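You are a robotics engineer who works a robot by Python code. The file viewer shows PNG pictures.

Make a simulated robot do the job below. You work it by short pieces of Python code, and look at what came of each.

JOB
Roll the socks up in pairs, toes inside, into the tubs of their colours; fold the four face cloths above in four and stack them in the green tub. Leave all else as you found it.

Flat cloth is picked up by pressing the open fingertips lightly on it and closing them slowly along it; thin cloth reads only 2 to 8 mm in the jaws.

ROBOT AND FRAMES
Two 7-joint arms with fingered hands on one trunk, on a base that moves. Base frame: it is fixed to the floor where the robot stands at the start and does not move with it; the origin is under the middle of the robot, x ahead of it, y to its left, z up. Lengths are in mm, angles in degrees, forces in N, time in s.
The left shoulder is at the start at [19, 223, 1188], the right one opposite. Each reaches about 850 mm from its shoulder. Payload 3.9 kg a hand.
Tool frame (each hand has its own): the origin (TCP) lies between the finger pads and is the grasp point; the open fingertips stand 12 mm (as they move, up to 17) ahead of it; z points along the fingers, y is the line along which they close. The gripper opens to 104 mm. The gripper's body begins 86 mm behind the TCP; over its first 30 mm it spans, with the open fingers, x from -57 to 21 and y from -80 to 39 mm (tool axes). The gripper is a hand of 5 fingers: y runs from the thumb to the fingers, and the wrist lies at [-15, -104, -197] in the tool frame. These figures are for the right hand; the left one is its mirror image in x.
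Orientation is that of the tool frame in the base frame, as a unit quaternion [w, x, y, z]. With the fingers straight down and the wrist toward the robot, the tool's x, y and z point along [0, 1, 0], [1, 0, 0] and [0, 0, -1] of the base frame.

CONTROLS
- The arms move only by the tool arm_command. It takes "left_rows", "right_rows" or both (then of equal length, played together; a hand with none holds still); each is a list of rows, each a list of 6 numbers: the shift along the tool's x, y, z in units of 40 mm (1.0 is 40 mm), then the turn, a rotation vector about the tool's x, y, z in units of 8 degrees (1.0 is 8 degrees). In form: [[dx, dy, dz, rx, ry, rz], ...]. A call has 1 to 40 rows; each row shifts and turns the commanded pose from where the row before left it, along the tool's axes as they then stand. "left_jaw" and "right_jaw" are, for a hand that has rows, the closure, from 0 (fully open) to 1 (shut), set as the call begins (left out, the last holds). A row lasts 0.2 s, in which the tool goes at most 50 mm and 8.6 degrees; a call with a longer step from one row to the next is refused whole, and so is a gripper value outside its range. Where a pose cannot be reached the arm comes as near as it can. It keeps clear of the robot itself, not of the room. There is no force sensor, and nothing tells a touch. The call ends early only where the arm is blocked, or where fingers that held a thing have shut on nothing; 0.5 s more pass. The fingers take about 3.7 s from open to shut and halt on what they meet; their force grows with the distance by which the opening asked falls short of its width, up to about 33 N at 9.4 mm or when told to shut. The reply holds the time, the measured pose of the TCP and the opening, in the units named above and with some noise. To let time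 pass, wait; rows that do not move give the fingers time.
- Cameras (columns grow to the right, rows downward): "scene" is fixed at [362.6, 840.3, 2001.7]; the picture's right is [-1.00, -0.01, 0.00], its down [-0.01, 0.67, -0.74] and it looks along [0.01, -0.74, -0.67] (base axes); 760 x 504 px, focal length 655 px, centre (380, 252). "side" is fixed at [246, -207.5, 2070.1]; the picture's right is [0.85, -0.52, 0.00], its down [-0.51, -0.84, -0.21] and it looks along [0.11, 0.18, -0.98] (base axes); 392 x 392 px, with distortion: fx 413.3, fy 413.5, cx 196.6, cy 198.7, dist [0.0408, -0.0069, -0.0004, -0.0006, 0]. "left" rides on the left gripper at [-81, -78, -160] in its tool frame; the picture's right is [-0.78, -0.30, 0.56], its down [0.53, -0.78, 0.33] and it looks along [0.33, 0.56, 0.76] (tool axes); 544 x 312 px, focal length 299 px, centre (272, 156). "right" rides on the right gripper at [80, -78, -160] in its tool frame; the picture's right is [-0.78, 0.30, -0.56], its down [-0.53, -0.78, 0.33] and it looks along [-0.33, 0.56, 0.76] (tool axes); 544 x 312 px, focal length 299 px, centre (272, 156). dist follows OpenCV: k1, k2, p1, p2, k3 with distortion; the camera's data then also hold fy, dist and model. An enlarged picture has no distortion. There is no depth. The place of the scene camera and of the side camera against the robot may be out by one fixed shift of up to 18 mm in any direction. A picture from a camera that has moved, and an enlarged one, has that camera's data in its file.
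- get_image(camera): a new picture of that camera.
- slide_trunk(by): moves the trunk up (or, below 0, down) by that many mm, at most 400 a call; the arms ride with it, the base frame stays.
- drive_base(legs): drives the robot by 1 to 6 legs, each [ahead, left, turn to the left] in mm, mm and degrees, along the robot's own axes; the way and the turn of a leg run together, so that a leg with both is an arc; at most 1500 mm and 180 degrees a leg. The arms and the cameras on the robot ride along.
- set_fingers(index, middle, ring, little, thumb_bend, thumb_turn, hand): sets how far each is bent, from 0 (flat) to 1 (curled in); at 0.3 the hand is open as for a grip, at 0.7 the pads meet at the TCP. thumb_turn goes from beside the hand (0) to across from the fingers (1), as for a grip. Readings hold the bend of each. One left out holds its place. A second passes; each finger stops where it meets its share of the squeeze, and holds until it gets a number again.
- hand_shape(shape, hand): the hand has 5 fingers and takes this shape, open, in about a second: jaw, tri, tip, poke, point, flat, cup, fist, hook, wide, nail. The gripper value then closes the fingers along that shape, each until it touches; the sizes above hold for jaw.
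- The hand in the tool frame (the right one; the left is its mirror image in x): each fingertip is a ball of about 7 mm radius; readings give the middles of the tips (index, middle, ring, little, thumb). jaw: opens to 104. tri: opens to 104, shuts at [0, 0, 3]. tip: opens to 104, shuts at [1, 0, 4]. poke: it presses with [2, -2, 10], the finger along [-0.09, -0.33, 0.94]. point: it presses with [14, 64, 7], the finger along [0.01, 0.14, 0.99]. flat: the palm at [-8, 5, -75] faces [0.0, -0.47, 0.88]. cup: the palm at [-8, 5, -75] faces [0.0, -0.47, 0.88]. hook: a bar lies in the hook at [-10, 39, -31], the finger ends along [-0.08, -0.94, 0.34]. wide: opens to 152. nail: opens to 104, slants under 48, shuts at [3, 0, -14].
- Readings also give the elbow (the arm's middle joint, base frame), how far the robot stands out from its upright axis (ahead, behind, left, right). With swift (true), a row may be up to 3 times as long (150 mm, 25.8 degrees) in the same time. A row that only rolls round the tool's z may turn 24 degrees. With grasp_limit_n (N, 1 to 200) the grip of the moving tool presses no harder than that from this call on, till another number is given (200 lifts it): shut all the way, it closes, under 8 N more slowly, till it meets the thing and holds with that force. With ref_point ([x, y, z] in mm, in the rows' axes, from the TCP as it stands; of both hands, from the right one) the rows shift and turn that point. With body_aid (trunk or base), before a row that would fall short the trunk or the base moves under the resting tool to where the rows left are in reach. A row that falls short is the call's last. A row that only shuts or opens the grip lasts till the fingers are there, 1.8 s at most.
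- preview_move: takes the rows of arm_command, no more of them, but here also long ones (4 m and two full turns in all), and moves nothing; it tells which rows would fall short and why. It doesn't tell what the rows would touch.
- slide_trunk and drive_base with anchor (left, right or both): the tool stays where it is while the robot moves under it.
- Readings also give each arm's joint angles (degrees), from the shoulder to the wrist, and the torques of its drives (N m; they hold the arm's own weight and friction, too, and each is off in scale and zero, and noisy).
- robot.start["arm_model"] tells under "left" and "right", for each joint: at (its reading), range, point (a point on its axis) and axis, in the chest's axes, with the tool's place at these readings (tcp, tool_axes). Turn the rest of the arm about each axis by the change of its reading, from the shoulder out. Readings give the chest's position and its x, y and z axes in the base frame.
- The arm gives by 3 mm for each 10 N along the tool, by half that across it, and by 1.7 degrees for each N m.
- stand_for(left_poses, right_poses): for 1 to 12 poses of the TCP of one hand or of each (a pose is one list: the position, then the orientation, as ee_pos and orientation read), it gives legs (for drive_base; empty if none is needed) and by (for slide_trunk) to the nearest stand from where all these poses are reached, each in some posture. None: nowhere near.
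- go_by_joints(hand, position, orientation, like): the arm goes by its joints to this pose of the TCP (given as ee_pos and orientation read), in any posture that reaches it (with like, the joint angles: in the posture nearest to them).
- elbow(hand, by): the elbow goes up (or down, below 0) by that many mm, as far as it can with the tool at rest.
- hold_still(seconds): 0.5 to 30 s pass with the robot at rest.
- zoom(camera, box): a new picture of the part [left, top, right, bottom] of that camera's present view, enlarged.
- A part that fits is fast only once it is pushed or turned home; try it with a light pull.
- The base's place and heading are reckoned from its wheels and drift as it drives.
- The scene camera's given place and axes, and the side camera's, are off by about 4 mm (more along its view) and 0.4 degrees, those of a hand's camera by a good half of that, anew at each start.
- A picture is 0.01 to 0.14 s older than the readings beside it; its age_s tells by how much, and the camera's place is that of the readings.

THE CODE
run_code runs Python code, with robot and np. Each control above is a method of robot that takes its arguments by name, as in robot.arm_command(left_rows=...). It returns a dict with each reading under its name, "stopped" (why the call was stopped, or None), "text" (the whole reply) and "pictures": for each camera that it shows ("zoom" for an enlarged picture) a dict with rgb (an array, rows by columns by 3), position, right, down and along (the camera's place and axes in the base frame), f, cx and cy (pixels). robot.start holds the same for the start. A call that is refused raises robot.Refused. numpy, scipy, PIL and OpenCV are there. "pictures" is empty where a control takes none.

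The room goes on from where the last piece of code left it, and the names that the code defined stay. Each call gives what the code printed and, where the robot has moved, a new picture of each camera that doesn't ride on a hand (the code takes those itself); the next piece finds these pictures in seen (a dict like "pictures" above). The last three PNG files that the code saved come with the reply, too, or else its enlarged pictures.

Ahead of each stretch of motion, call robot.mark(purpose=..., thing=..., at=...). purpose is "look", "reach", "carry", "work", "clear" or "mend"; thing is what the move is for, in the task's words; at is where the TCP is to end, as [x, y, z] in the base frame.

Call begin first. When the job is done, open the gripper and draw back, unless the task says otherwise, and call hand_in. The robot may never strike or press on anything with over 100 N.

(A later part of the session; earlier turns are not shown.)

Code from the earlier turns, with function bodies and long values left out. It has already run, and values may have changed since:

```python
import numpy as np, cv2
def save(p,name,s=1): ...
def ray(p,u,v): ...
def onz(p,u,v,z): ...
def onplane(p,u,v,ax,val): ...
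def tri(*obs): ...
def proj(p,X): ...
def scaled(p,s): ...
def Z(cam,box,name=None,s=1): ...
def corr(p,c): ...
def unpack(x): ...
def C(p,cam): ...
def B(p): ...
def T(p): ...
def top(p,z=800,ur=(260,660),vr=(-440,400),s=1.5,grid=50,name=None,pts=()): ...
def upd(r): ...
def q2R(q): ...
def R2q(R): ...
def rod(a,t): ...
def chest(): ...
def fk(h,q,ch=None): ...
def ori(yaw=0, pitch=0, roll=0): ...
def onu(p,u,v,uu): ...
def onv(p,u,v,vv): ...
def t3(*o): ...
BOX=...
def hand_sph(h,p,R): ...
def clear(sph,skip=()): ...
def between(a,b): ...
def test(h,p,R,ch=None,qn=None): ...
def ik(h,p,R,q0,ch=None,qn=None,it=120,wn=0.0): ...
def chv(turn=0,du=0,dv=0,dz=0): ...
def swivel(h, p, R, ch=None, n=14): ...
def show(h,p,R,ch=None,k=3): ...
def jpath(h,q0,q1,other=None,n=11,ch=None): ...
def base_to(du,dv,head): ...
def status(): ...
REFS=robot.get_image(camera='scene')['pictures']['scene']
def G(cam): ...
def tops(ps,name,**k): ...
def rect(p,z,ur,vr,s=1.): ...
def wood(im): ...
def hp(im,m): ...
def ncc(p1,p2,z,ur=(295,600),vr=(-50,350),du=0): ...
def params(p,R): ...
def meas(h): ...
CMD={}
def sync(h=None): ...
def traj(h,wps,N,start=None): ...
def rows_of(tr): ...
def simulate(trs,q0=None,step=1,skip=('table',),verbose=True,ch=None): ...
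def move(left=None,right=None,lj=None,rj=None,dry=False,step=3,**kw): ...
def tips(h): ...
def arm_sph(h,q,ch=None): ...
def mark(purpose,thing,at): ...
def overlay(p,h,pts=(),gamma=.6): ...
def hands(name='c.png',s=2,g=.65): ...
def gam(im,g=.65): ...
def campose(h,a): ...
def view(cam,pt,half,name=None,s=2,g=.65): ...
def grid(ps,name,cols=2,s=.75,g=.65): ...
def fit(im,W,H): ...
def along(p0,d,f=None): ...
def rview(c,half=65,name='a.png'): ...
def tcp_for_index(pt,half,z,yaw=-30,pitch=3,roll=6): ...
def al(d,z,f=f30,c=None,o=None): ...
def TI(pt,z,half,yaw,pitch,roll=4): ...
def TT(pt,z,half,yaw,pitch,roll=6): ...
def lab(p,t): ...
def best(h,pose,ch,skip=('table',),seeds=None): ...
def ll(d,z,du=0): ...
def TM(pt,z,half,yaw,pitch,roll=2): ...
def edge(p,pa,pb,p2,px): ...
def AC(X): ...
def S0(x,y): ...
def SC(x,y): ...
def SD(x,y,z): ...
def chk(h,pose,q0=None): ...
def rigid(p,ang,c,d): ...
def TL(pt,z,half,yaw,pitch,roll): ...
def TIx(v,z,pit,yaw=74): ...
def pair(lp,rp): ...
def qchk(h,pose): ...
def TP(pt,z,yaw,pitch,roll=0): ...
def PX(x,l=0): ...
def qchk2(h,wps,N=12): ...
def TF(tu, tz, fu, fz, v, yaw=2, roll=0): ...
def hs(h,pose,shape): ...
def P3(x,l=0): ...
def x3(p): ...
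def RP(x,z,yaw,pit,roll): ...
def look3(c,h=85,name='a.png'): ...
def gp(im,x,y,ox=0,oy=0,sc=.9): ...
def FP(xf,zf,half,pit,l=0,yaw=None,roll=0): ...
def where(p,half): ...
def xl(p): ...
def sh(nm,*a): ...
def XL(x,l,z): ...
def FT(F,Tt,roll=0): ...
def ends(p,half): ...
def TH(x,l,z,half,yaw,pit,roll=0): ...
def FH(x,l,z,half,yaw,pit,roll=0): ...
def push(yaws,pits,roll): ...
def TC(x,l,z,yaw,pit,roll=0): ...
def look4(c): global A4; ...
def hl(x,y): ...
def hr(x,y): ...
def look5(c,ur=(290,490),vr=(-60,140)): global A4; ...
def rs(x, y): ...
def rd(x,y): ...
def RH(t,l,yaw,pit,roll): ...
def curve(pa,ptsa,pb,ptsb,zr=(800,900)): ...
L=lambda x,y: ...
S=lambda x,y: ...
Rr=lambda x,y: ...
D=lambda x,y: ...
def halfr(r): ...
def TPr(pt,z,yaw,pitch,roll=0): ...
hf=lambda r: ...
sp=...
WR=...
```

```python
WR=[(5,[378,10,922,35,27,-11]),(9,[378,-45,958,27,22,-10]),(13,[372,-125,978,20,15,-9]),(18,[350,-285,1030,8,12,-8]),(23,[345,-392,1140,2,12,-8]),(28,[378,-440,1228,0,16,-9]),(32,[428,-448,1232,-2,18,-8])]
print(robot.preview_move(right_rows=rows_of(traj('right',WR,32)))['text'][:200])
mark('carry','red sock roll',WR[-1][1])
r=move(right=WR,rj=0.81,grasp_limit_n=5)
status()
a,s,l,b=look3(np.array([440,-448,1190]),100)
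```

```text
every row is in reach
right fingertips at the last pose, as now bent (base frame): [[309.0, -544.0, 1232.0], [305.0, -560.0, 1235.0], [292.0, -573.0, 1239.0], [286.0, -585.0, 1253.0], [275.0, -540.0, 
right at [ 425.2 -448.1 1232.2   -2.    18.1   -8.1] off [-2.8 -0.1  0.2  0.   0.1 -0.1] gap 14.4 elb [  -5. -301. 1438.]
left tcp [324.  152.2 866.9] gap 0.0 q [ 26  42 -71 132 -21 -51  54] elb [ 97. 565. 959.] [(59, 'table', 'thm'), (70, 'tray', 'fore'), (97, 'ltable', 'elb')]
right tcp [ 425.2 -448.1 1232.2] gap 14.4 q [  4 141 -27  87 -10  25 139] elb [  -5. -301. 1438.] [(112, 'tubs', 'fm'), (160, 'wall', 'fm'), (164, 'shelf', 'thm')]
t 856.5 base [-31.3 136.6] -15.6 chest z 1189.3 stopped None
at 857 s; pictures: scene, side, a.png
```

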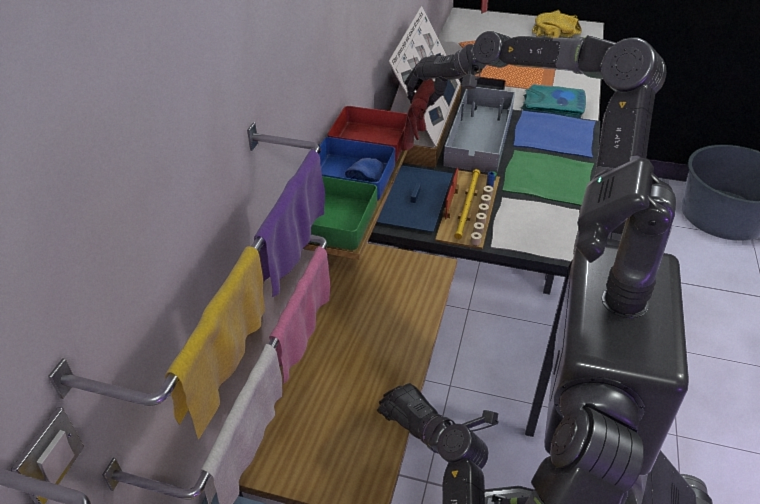

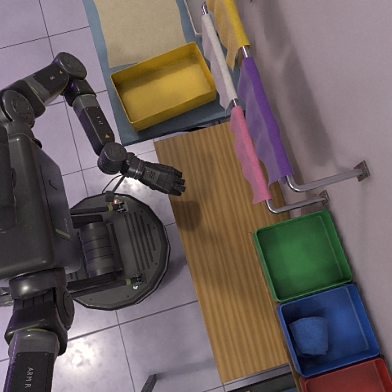

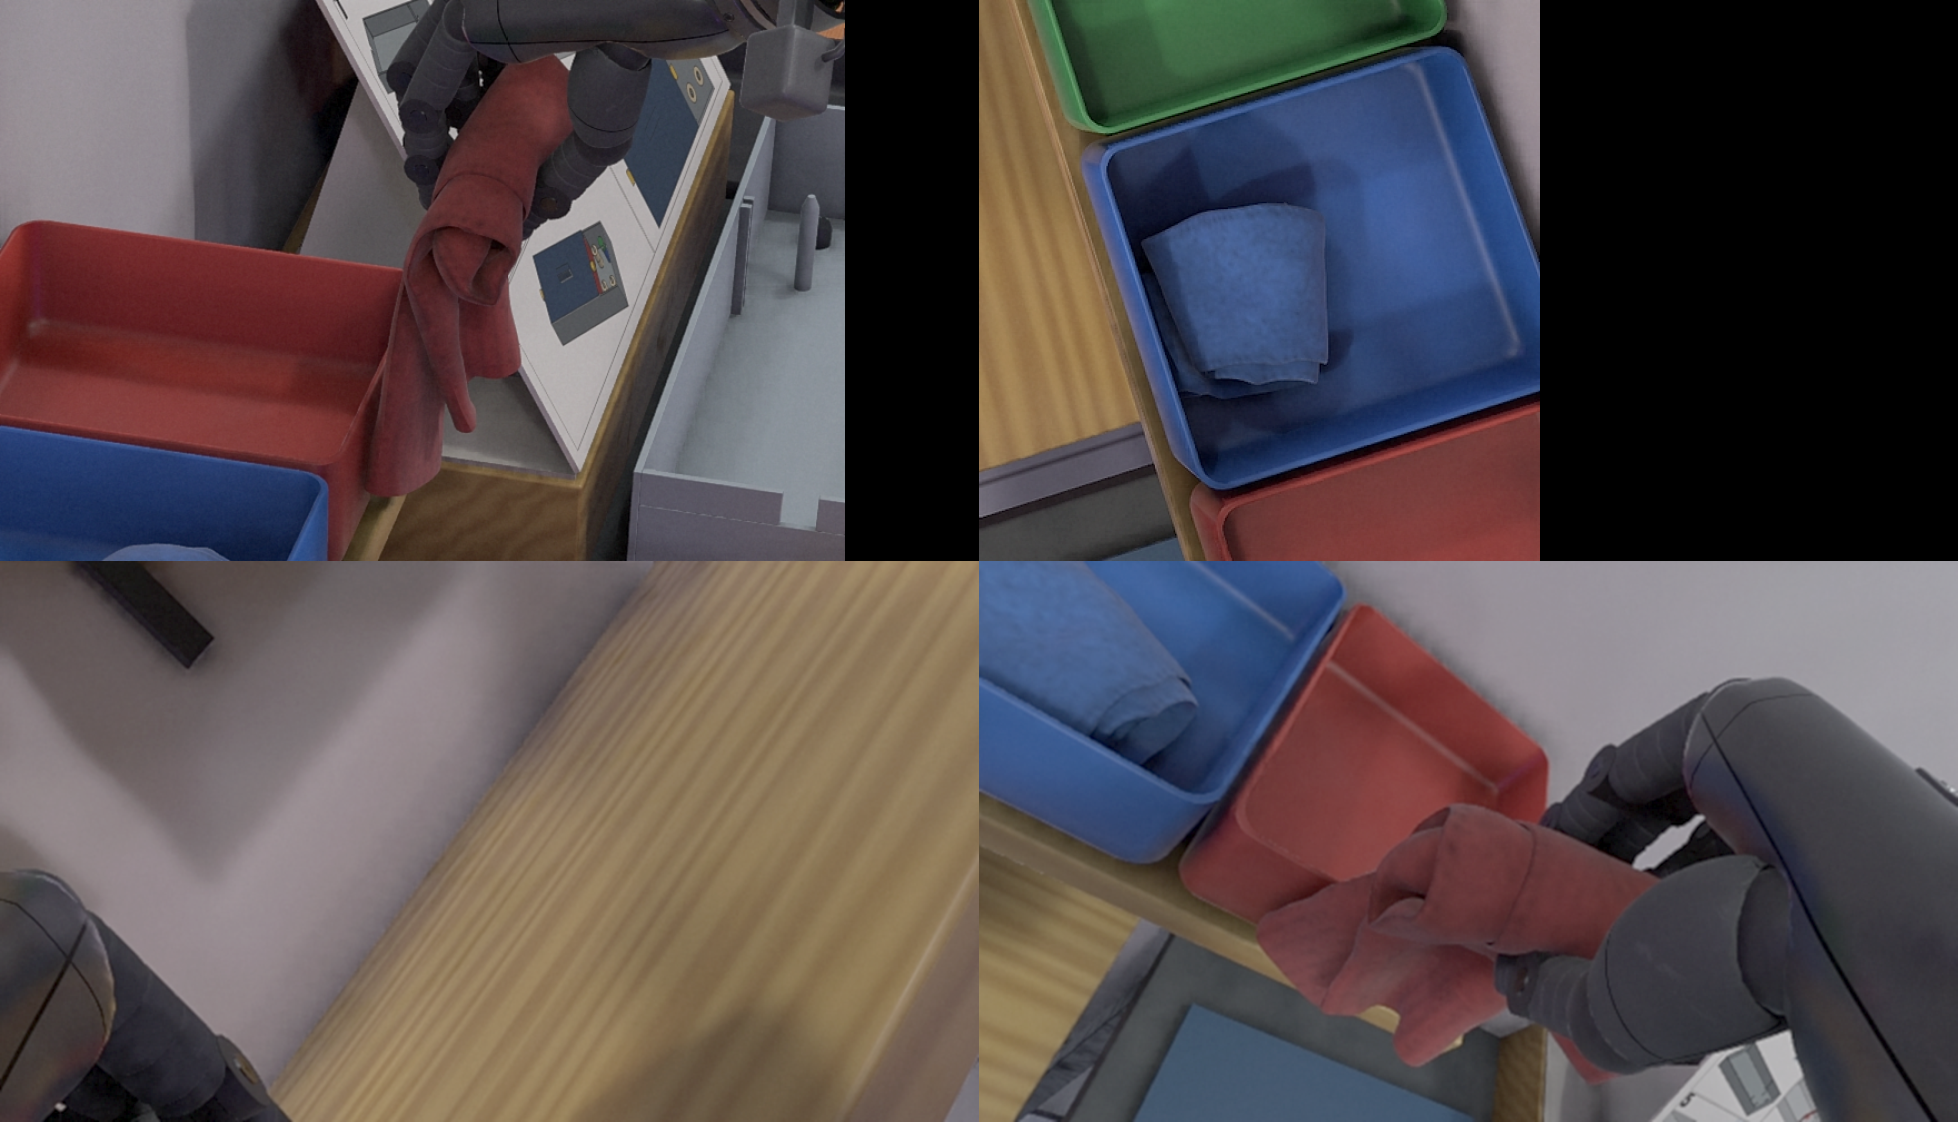

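```python
sh('cuffA near',S(372,490),Rr(1260,935))
sh('cuffB near',S(470,430),Rr(1410,1062))
sh('roll end',S(490,300),Rr(1370,920))
sh('rim NL',S(333,462),Rr(1235,825))
sh('rim FR',S(25,222),Rr(1545,755))
WR=[(4,[485,-450,1205,-2,14,-5]),(8,[535,-451,1168,-2,12,-2]),(11,[560,-451,1140,-2,14,0]),(14,[563,-451,1130,-2,24,0]),(17,[562,-451,1132,-2,36,0])]
trs=move(right=WR,dry=True,step=2)
```

```text
cuffA near [ 449. -407. 1118.] [-324. -330. 1118.] [2.4, 2.4]
cuffB near [ 433. -499. 1095.] [-402. -381. 1095.] [2.0, 2.0]
roll end [ 406. -404. 1214.] [-351. -297. 1214.] [0.4, 0.4]
rim NL [ 458. -373. 1153.] [-293. -314. 1153.] [0.3, 0.3]
rim FR [ 628. -515. 1153.] [-280. -535. 1153.] [0.4, 0.4]
max step 20.7 5.0
 0 r [  3 141 -26  87 -10  25 139] e0 [(111, 'tubs', 'fm'), (156, 'wall', 'fm')] | (430, 'cam', 'up')
 2 r [ -3 140 -23  82  -9  27 139] e0 [(94, 'tubs', 'thm'), (133, 'wall', 'fm')] | (427, 'cam', 'up')
 4 r [-14 138 -16  73  -7  31 140] e0 [(63, 'tubs', 'thm'), (96, 'wall', 'fm')] | (420, 'cam', 'up')
 6 r [-22 137 -11  66  -6  34 140] e0 [(41, 'tubs', 'thm'), (69, 'wall', 'fm')] | (414, 'cam', 'up')
 8 r [-30 136  -6  59  -4  36 139] e0 [(23, 'tubs', 'thm'), (45, 'wall', 'fm')] | (407, 'cam', 'up')
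10 r [-36 135  -1  55  -2  35 138] e0 [(1, 'tubs', 'thm'), (26, 'wall', 'fm')] | (402, 'cam', 'up')
12 r [-37 132   1  57  -2  30 135] e0 [(-11, 'tubs', 'thm'), (22, 'wall', 'fm')] | (403, 'cam', 'up')
14 r [-33 126   5  65  -2  20 129] e0 [(-11, 'tubs', 'thm'), (27, 'wall', 'fm')] | (408, 'cam', 'up')
16 r [-31 116  12  72  -4  11 120] e0 [(-11, 'tubs', 'thm'), (23, 'shelf', 'thm')] | (412, 'cam', 'up')
17 r [-31 113  15  73  -5   9 117] e0 [(-12, 'tubs', 'thb'), (21, 'shelf', 'thm')] | (412, 'cam', 'up')
every row is in reach
right fingertips at the last pose, as now bent (base frame): [[436.0, -581.0, 1137.0], [431.0, -597.0, 1137.0], [419.0, -612.0, 1137.0], [410.0, -624.0, 1149.0], [410.0, -580.0, 1120.0]]
at 857 s; pictures: scene, side
```

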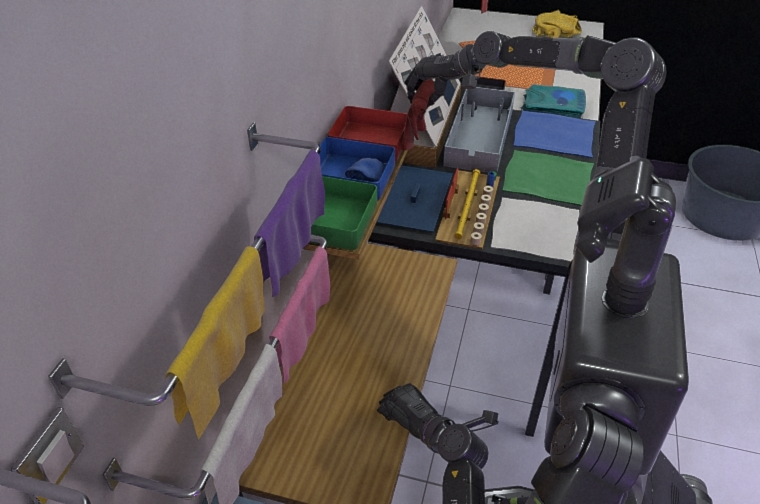

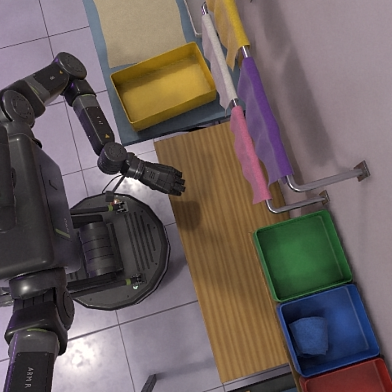

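```python
WR=[(4,[483,-446,1203,-2,14,-5]),(8,[526,-445,1160,-1,10,-2]),(11,[552,-444,1137,0,9,0]),(14,TT((560,-444),1124,14.5,0,16,0)),(18,TT((559,-444),1121.5,14.5,0,33,0))]
for r_,p in WR: print(r_,np.round(p))
print(robot.preview_move(right_rows=rows_of(traj('right',WR,18)))['text'][:400])
mark('carry','red sock roll',WR[-1][1])
r=move(right=WR)
status();print(np.round(tips('right')))
a,s,l,b=look3(np.array([535,-444,1125]),90)
```

```text
4 [ 483 -446 1203   -2   14   -5]
8 [ 526 -445 1160   -1   10   -2]
11 [ 552 -444 1137    0    9    0]
14 [ 573. -444. 1131.    0.   16.    0.]
18 [ 569. -444. 1132.    0.   33.    0.]
every row is in reach
right fingertips at the last pose, as now bent (base frame): [[445.0, -576.0, 1137.0], [440.0, -592.0, 1137.0], [429.0, -607.0, 1137.0], [421.0, -620.0, 1149.0], [419.0, -575.0, 1121.0]]
right at [ 567.9 -443.7 1132.4    0.    33.1    0. ] off [-1.5  0.3  0.3  0.   0.1  0. ] gap 13.7 elb [  86. -378. 1304.]
left tcp [324.5 152.2 866.8] gap 0.0 q [ 26  42 -71 132 -21 -51  54] elb [ 97. 566. 959.] [(59, 'table', 'thm'), (70, 'tray', 'fore'), (97, 'ltable', 'elb')]
right tcp [ 567.9 -443.7 1132.4] gap 13.7 q [-32 117  13  71  -1  13 117] elb [  86. -378. 1304.] [(-11, 'tubs', 'thm'), (26, 'shelf', 'thm'), (31, 'wall', 'fm')]
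t 861.3 base [-31.3 136.6] -15.6 chest z 1189.3 stopped None
[[ 582. -438. 1137.]
 [ 582. -455. 1137.]
 [ 574. -471. 1137.]
 [ 569. -486. 1148.]
 [ 557. -443. 1122.]]
at 862 s; pictures: scene, side, a.png
```

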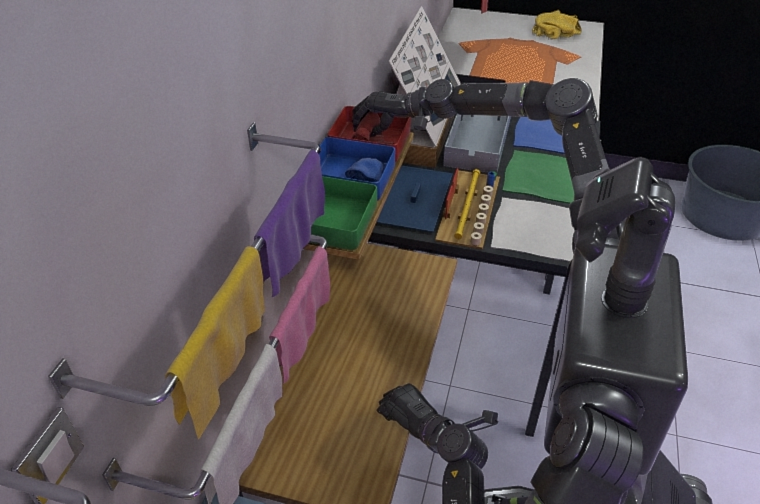

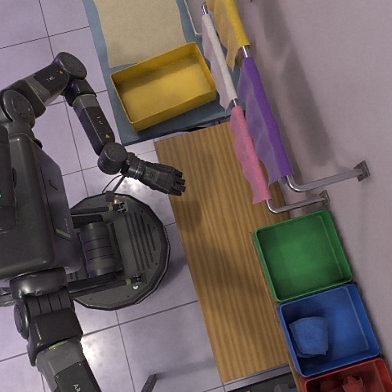

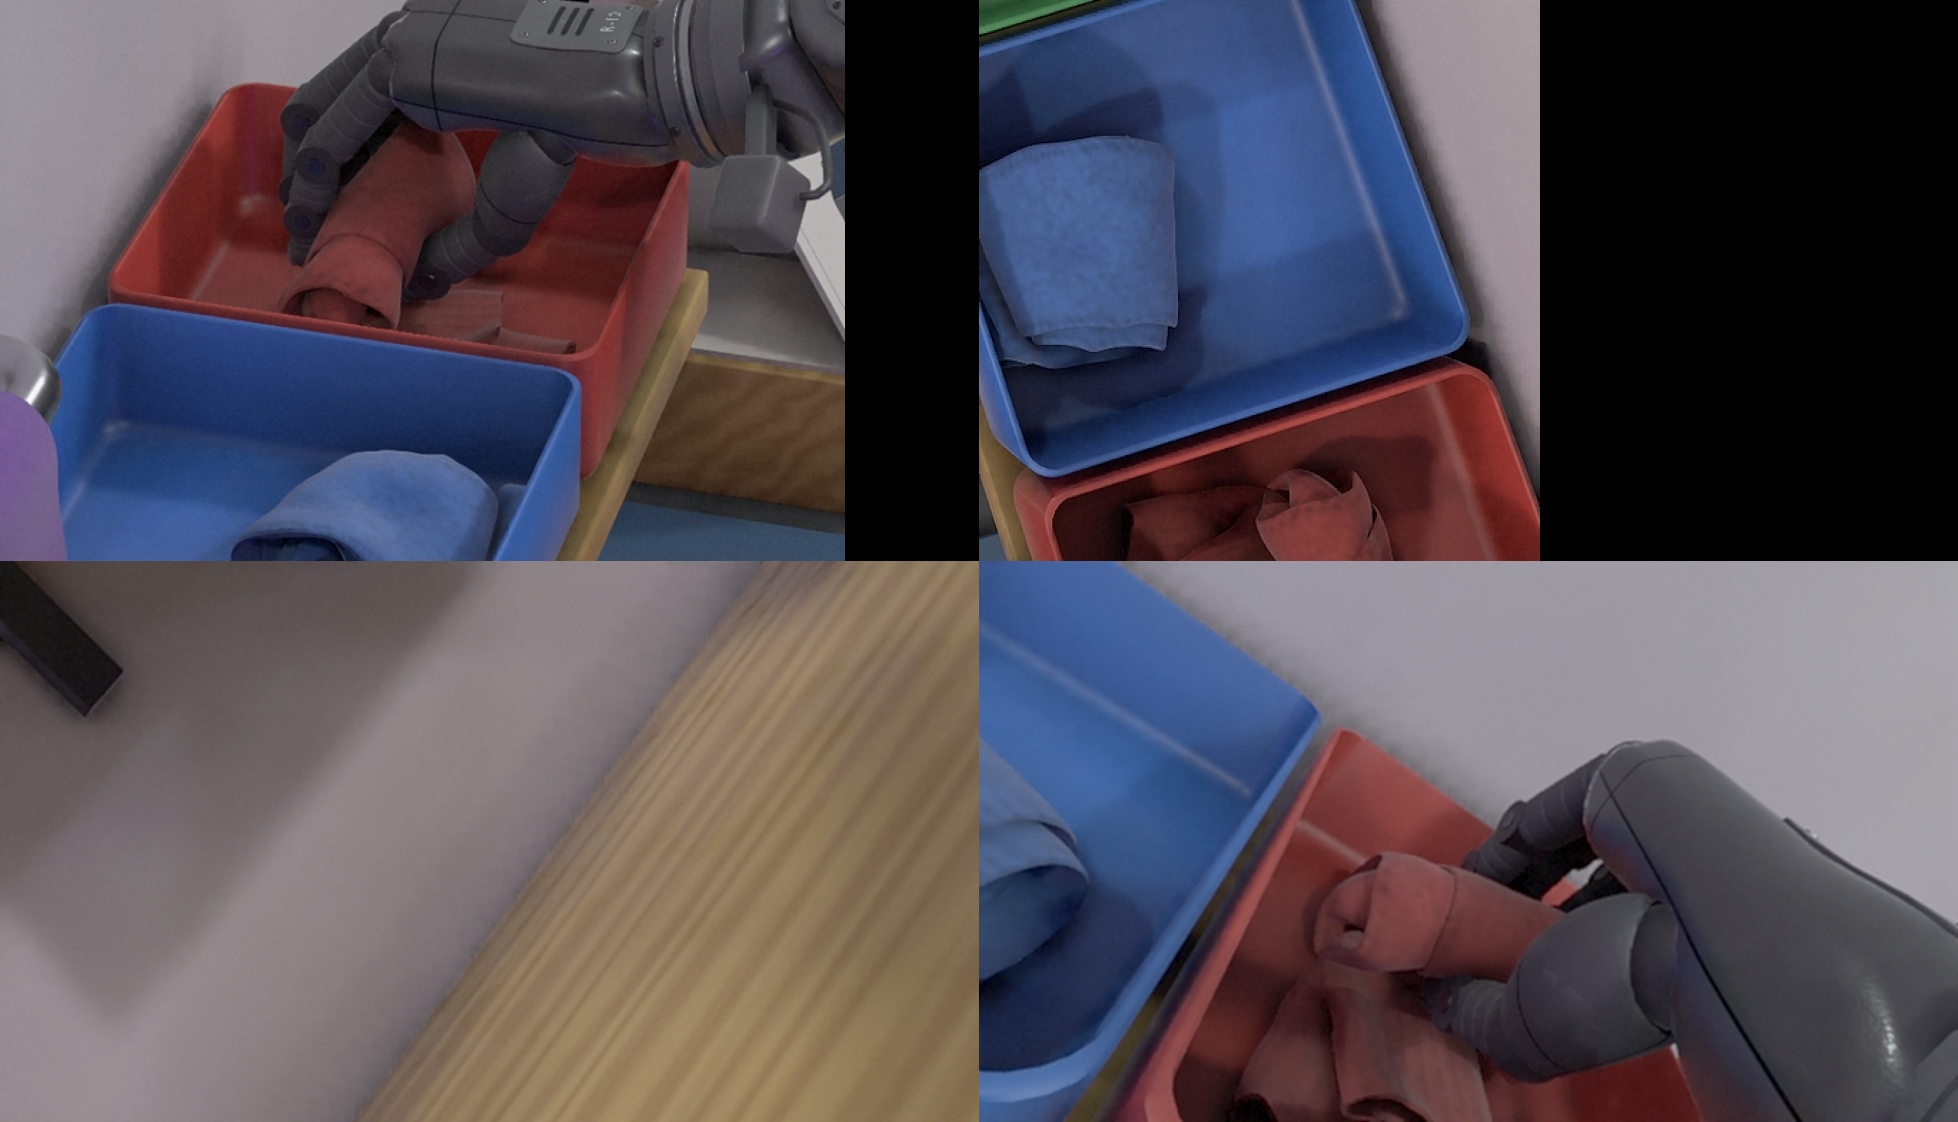

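```python
v1=view('right',np.array([515,-435,1112]),75,name='b.png',s=2.6,g=.5)
v2=view('scene',np.array([530,-440,1120]),62,name='c.png',s=1.8,g=.5)
print([T(onz(*D(1128,505),z)).round() for z in (1105,1115)], [T(onz(*D(1300,470),z)).round() for z in (1125,1135)])
```

```text
[array([ 497., -396., 1105.]), array([ 495., -394., 1115.])] [array([ 559., -397., 1125.]), array([ 556., -394., 1135.])]
at 863 s; pictures: b.png, c.png
```

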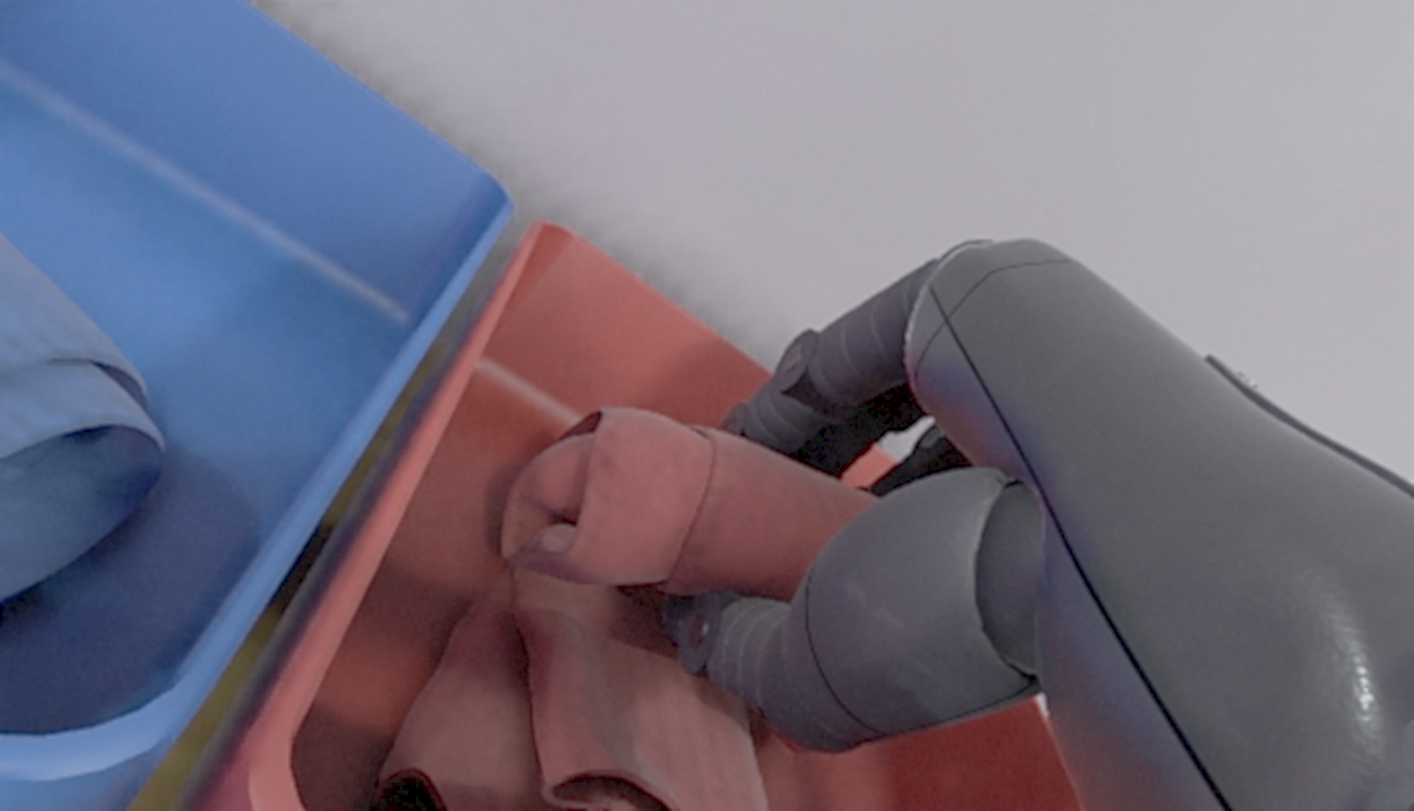

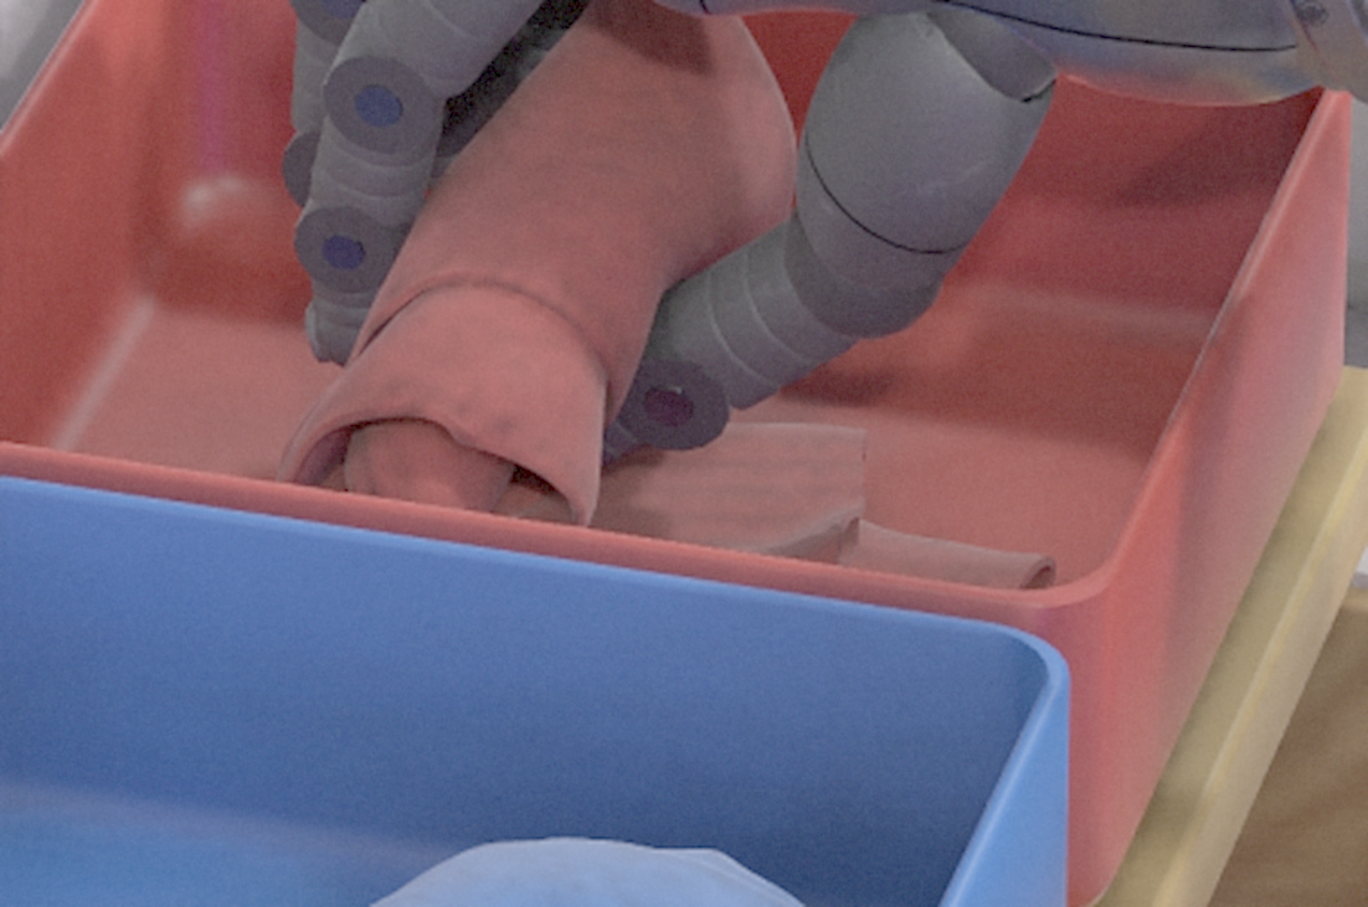

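```python
def FF(u,v,z,half,yaw,pit,roll=0):
    R=T(ori(yaw,pit,roll).T).T;return list(np.array([u,v,z])-R@np.array([0,half,3.3]))+[yaw,pit,roll]
def ends2(p,half):
    R=T(ori(*p[3:]).T).T
    return [(np.array(p[:3])+R@np.array([0,y,3.3])).round() for y in(half,-half)]
hf=lambda r:min(28,14+2.8*max(0,r-0.7))
print(ends2(CMD['right'],14))
sp=[(1,583,1137,26),(2,582,1137,19),(3,580,1136.5,13),(6,567,1135.5,7),(9,547,1134,6),(10,541,1134,6)]
WR=[(r_,FF(u,-444,z,hf(r_),0,p)) for r_,u,z,p in sp]
for r_,p in WR: print(r_,ends2(p,hf(r_)))
trs=move(right=WR,dry=True,step=2)
```

```text
[array([ 583., -444., 1137.]), array([ 559., -444., 1122.])]
1 [array([ 583., -444., 1137.]), array([ 556., -444., 1124.])]
2 [array([ 582., -444., 1137.]), array([ 549., -444., 1126.])]
3 [array([ 580., -444., 1136.]), array([ 540., -444., 1127.])]
6 [array([ 567., -444., 1136.]), array([ 511., -444., 1129.])]
9 [array([ 547., -444., 1134.]), array([ 491., -444., 1128.])]
10 [array([ 541., -444., 1134.]), array([ 485., -444., 1128.])]
max step 7.2 7.0
 0 r [-33 117  14  70  -1  14 117] e0 [(-11, 'tubs', 'thm'), (24, 'shelf', 'thm')] | (410, 'cam', 'up')
 2 r [-36 131   2  60   2  28 129] e0 [(-11, 'tubs', 'thm'), (22, 'wall', 'fm')] | (405, 'cam', 'up')
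 4 r [-38 136  -3  53   1  39 135] e0 [(-8, 'tubs', 'thm'), (26, 'wall', 'fm')] | (399, 'cam', 'up')
 6 r [-37 137  -5  54   0  41 137] e0 [(-5, 'tubs', 'thm'), (38, 'wall', 'fm')] | (400, 'cam', 'up')
 8 r [-34 137  -7  58  -1  41 137] e0 [(-4, 'tubs', 'thm'), (51, 'wall', 'fm')] | (403, 'cam', 'up')
10 r [-30 137  -9  61  -1  40 137] e0 [(-5, 'tubs', 'thm'), (56, 'shelf', 'thm')] | (407, 'cam', 'up')
every row is in reach
right fingertips at the last pose, as now bent (base frame): [[391.0, -561.0, 1132.0], [386.0, -577.0, 1132.0], [376.0, -592.0, 1135.0], [372.0, -607.0, 1148.0], [361.0, -559.0, 1130.0]]
at 863 s; pictures: scene, side
```

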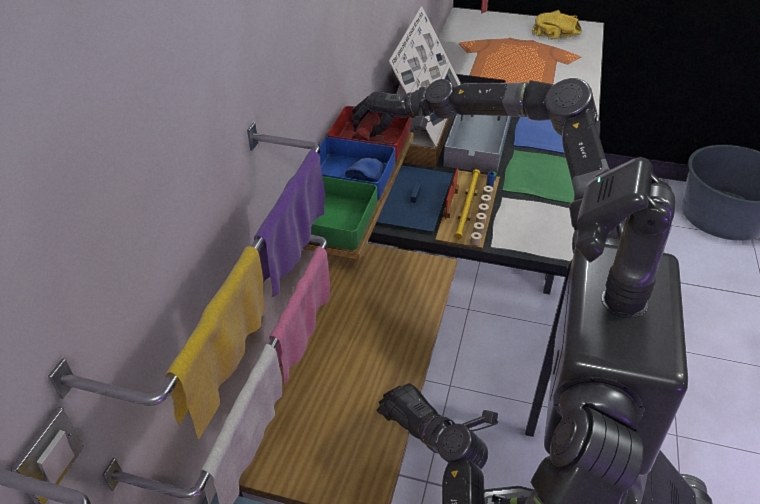

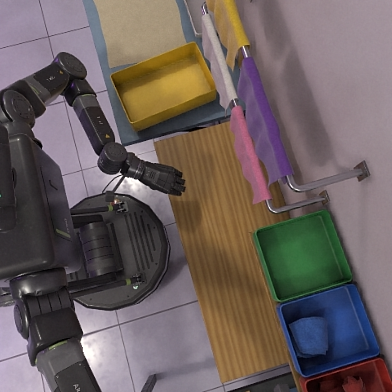

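```python
mark('work','red sock roll',WR[-1][1])
r=move(right=WR,rj=0.60)
print(np.round(tips('right')))
a,s,l,b=look3(np.array([525,-440,1122]),80)
```

```text
right at [ 5.1110e+02 -4.4430e+02  1.1338e+03 -0.0000e+00  6.2000e+00  2.0000e-01] off [-1.7 -0.3 -0.6 -0.   0.2  0.2] gap 40.8 elb [ 123. -319. 1377.]
[[ 539. -438. 1132.]
 [ 539. -455. 1133.]
 [ 539. -472. 1136.]
 [ 539. -487. 1149.]
 [ 483. -445. 1128.]]
at 866 s; pictures: scene, side, a.png
```

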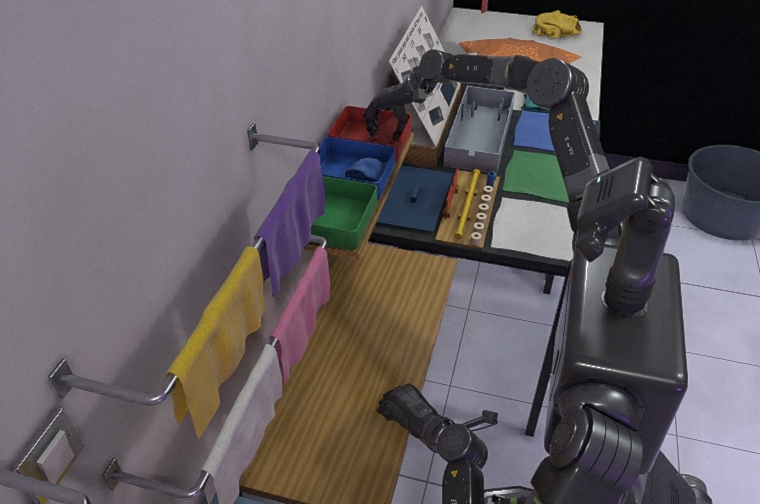

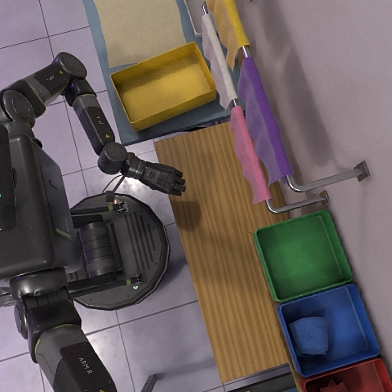

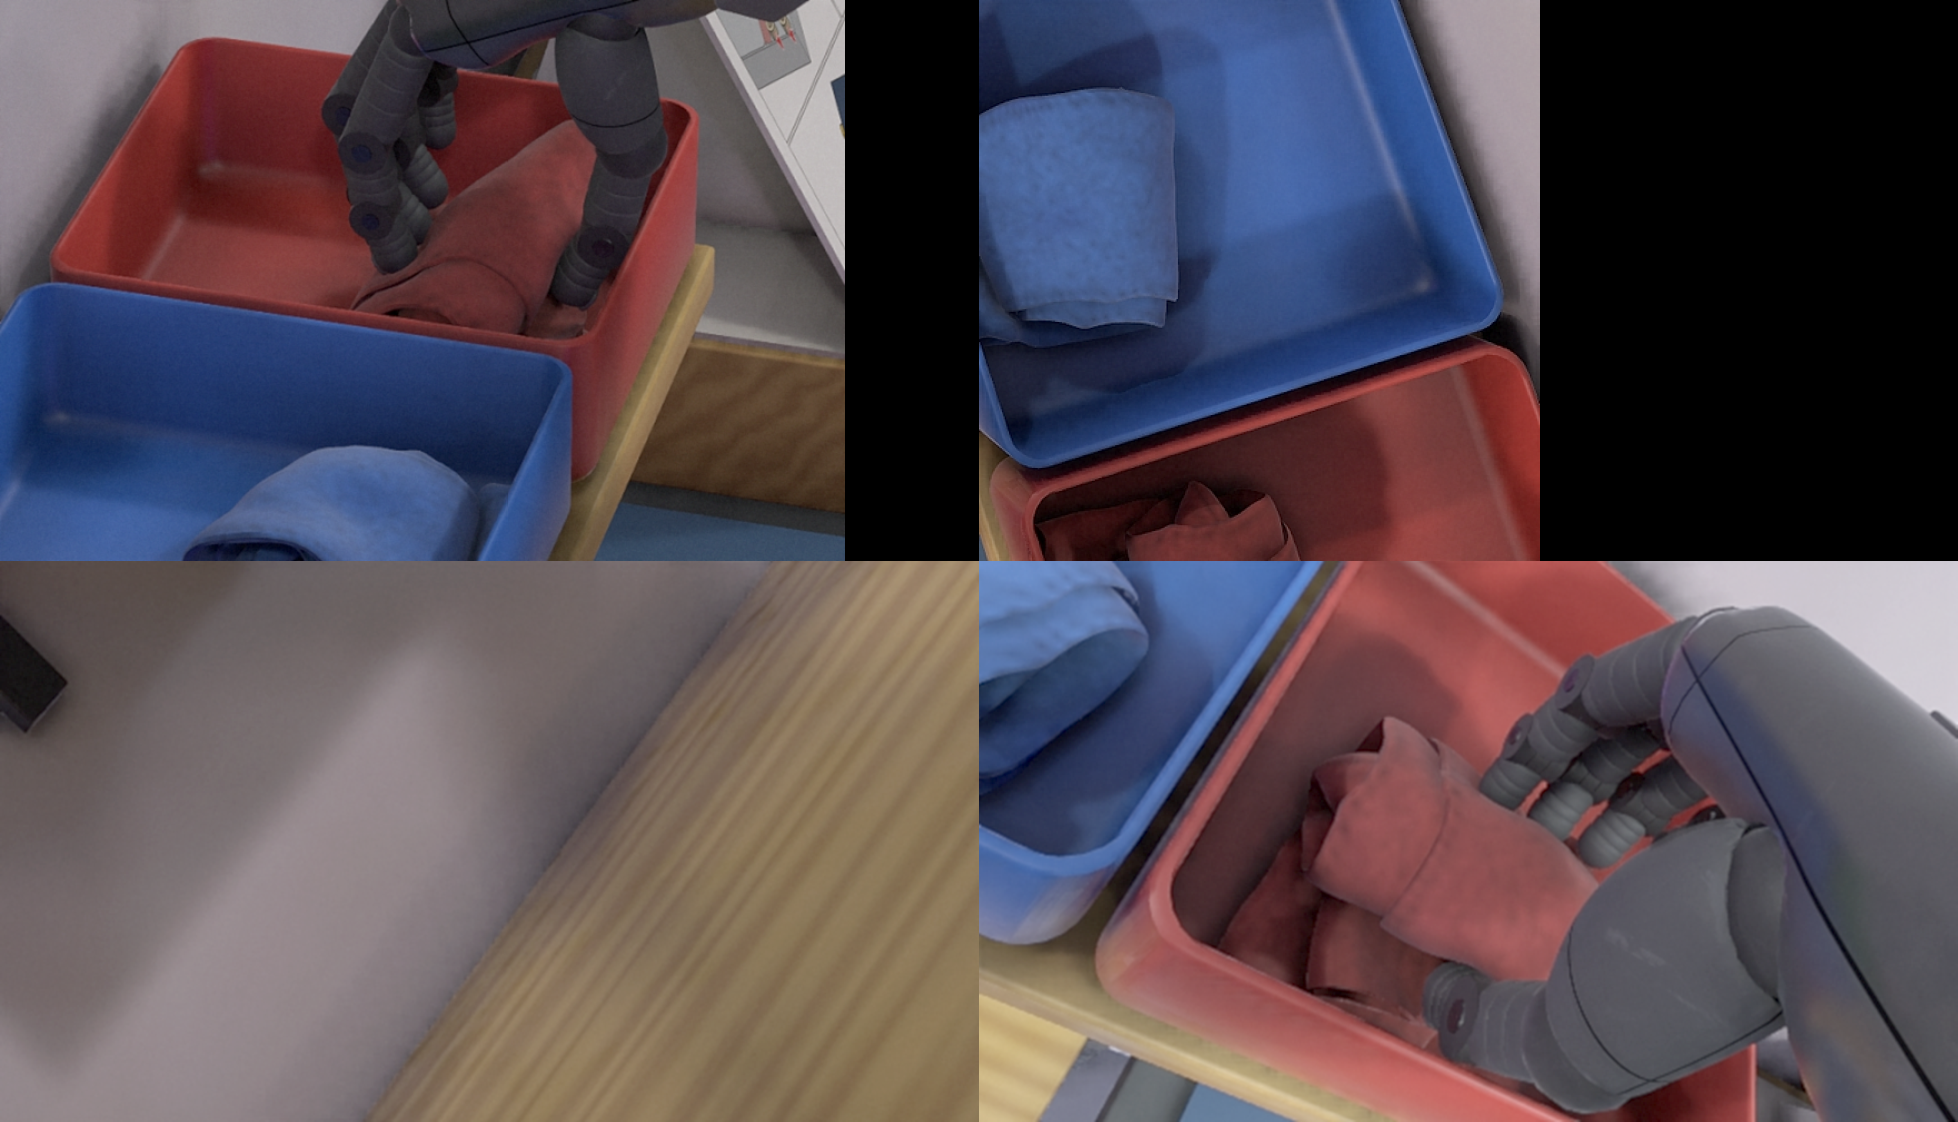

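```python
sp=[(2,484,1150,7),(4,500,1163,9),(6,530,1160,12),(8,537,1137,13),(10,524,1135,13),(14,488,1134,12)]
WR=[(r_,TT((u,-448),z,28,0,p,0)) for r_,u,z,p in sp]
for r_,p in WR: print(r_,ends2(p,28))
print(robot.preview_move(right_rows=rows_of(traj('right',WR,14)))['text'][:60])
tr=traj('right',WR,14);print([ends2(p,28)[1][[0,2]] for p in tr])
mark('work','red sock roll',WR[-1][1])
r=move(right=WR)
print(np.round(tips('right')))
a,s,l,b=look3(np.array([510,-440,1122]),75)
```

```text
2 [array([ 540., -448., 1157.]), array([ 484., -448., 1150.])]
4 [array([ 555., -448., 1172.]), array([ 500., -448., 1163.])]
6 [array([ 585., -448., 1172.]), array([ 530., -448., 1160.])]
8 [array([ 592., -448., 1149.]), array([ 537., -448., 1137.])]
10 [array([ 579., -448., 1147.]), array([ 524., -448., 1135.])]
14 [array([ 543., -448., 1146.]), array([ 488., -448., 1134.])]
every row is in reach
right fingertips at the last pose, as 
[array([ 485., 1128.]), array([ 485., 1137.]), array([ 484., 1150.]), array([ 489., 1159.]), array([ 500., 1163.]), array([ 516., 1162.]), array([ 530., 1160.]), array([ 535., 1148.]), array([ 537., 1137.]), array([ 532., 1136.]), array([ 524., 1135.]), array([ 514., 1134.]), array([ 502., 1134.]), array([ 492., 1134.]), array([ 488., 1134.])]
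right at [ 5.1310e+02 -4.4770e+02  1.1431e+03  1.0000e-01  1.2100e+01 -0.0000e+00] off [-1.6  0.3  0.1  0.1  0.1 -0. ] gap 41.5 elb [ 103. -330. 1377.]
[[ 541. -442. 1144.]
 [ 541. -459. 1145.]
 [ 541. -475. 1149.]
 [ 540. -490. 1161.]
 [ 485. -448. 1134.]]
at 869 s; pictures: scene, side, a.png
```

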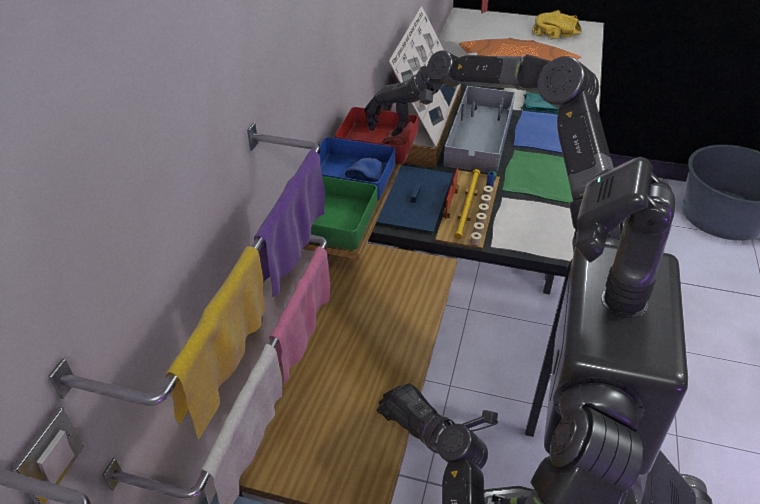

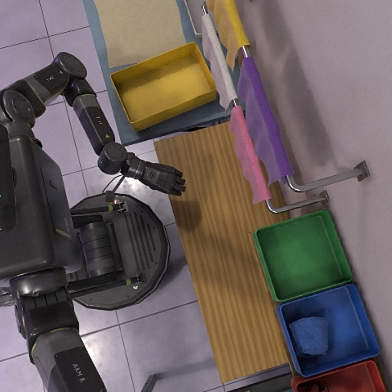

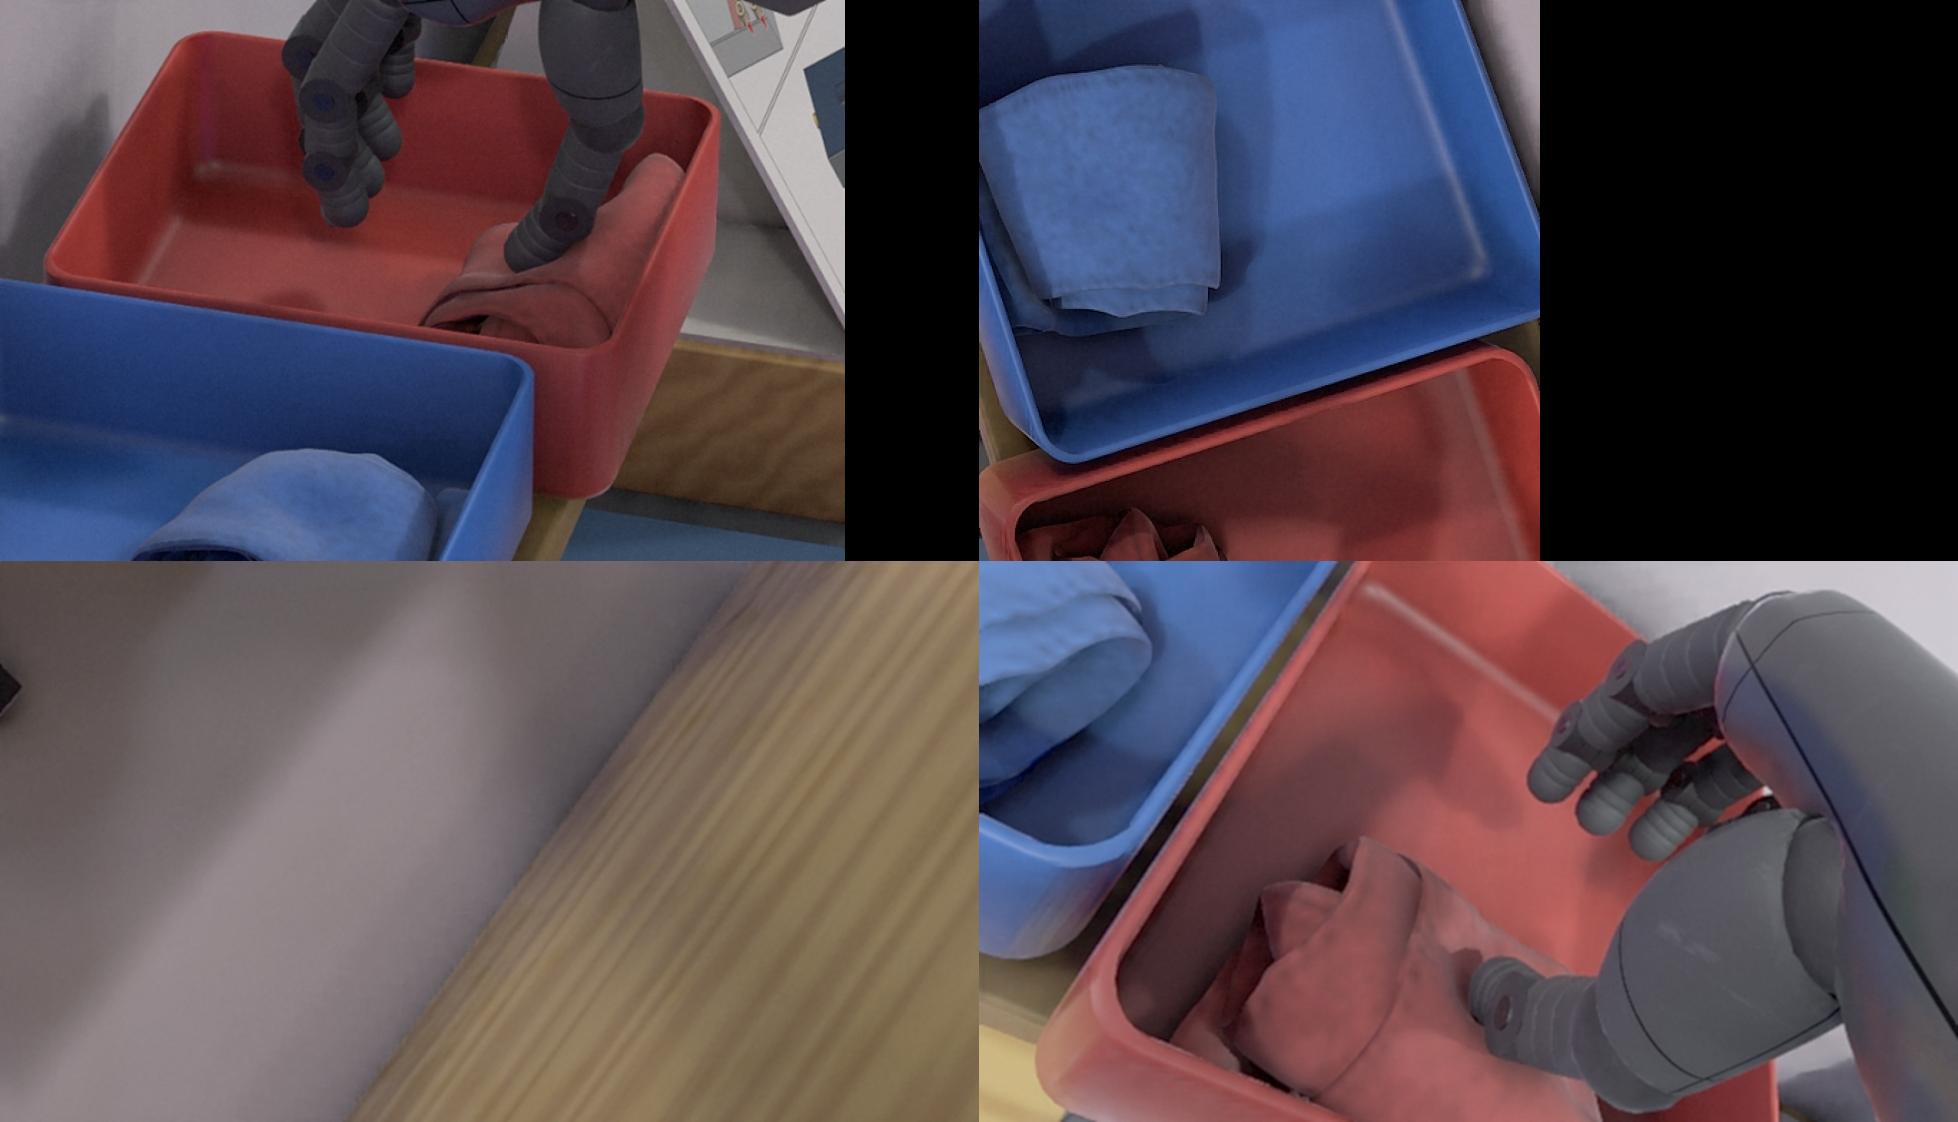

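```python
print('NL',t3(S(603,345),Rr(1108,1010),D(1005,497)))
print('FL back',t3(S(48,265),D(1510,352)))
print('FR back',T(onz(*S(195,37),1152)).round(),'FR front',T(onz(*S(712,105),1152)).round())
pz=view('scene',np.array([540,-380,1130]),150,s=1)
ref=C(REFS,'scene') if False else None
print(type(REFS), REFS['rgb'].shape if isinstance(REFS,dict) else REFS.shape)
cur=G('scene')
A_=REFS['rgb'] if isinstance(REFS,dict) else REFS
box=(slice(90,200),slice(305,440))
im=np.hstack([cv2.resize(gam(x[box],.6),None,fx=7,fy=7,interpolation=cv2.INTER_CUBIC) for x in (A_,cur['rgb'])])
save(im,'b.png',1)
```

```text
NL (array([ 440., -373., 1154.]), [1.0, 2.6, 2.7])
FL back (array([ 608., -374., 1153.]), [1.1, 1.1])
FR back [ 608. -514. 1152.] FR front [ 440. -516. 1152.]
<class 'dict'> (504, 760, 3)
at 869 s; pictures: b.png
```

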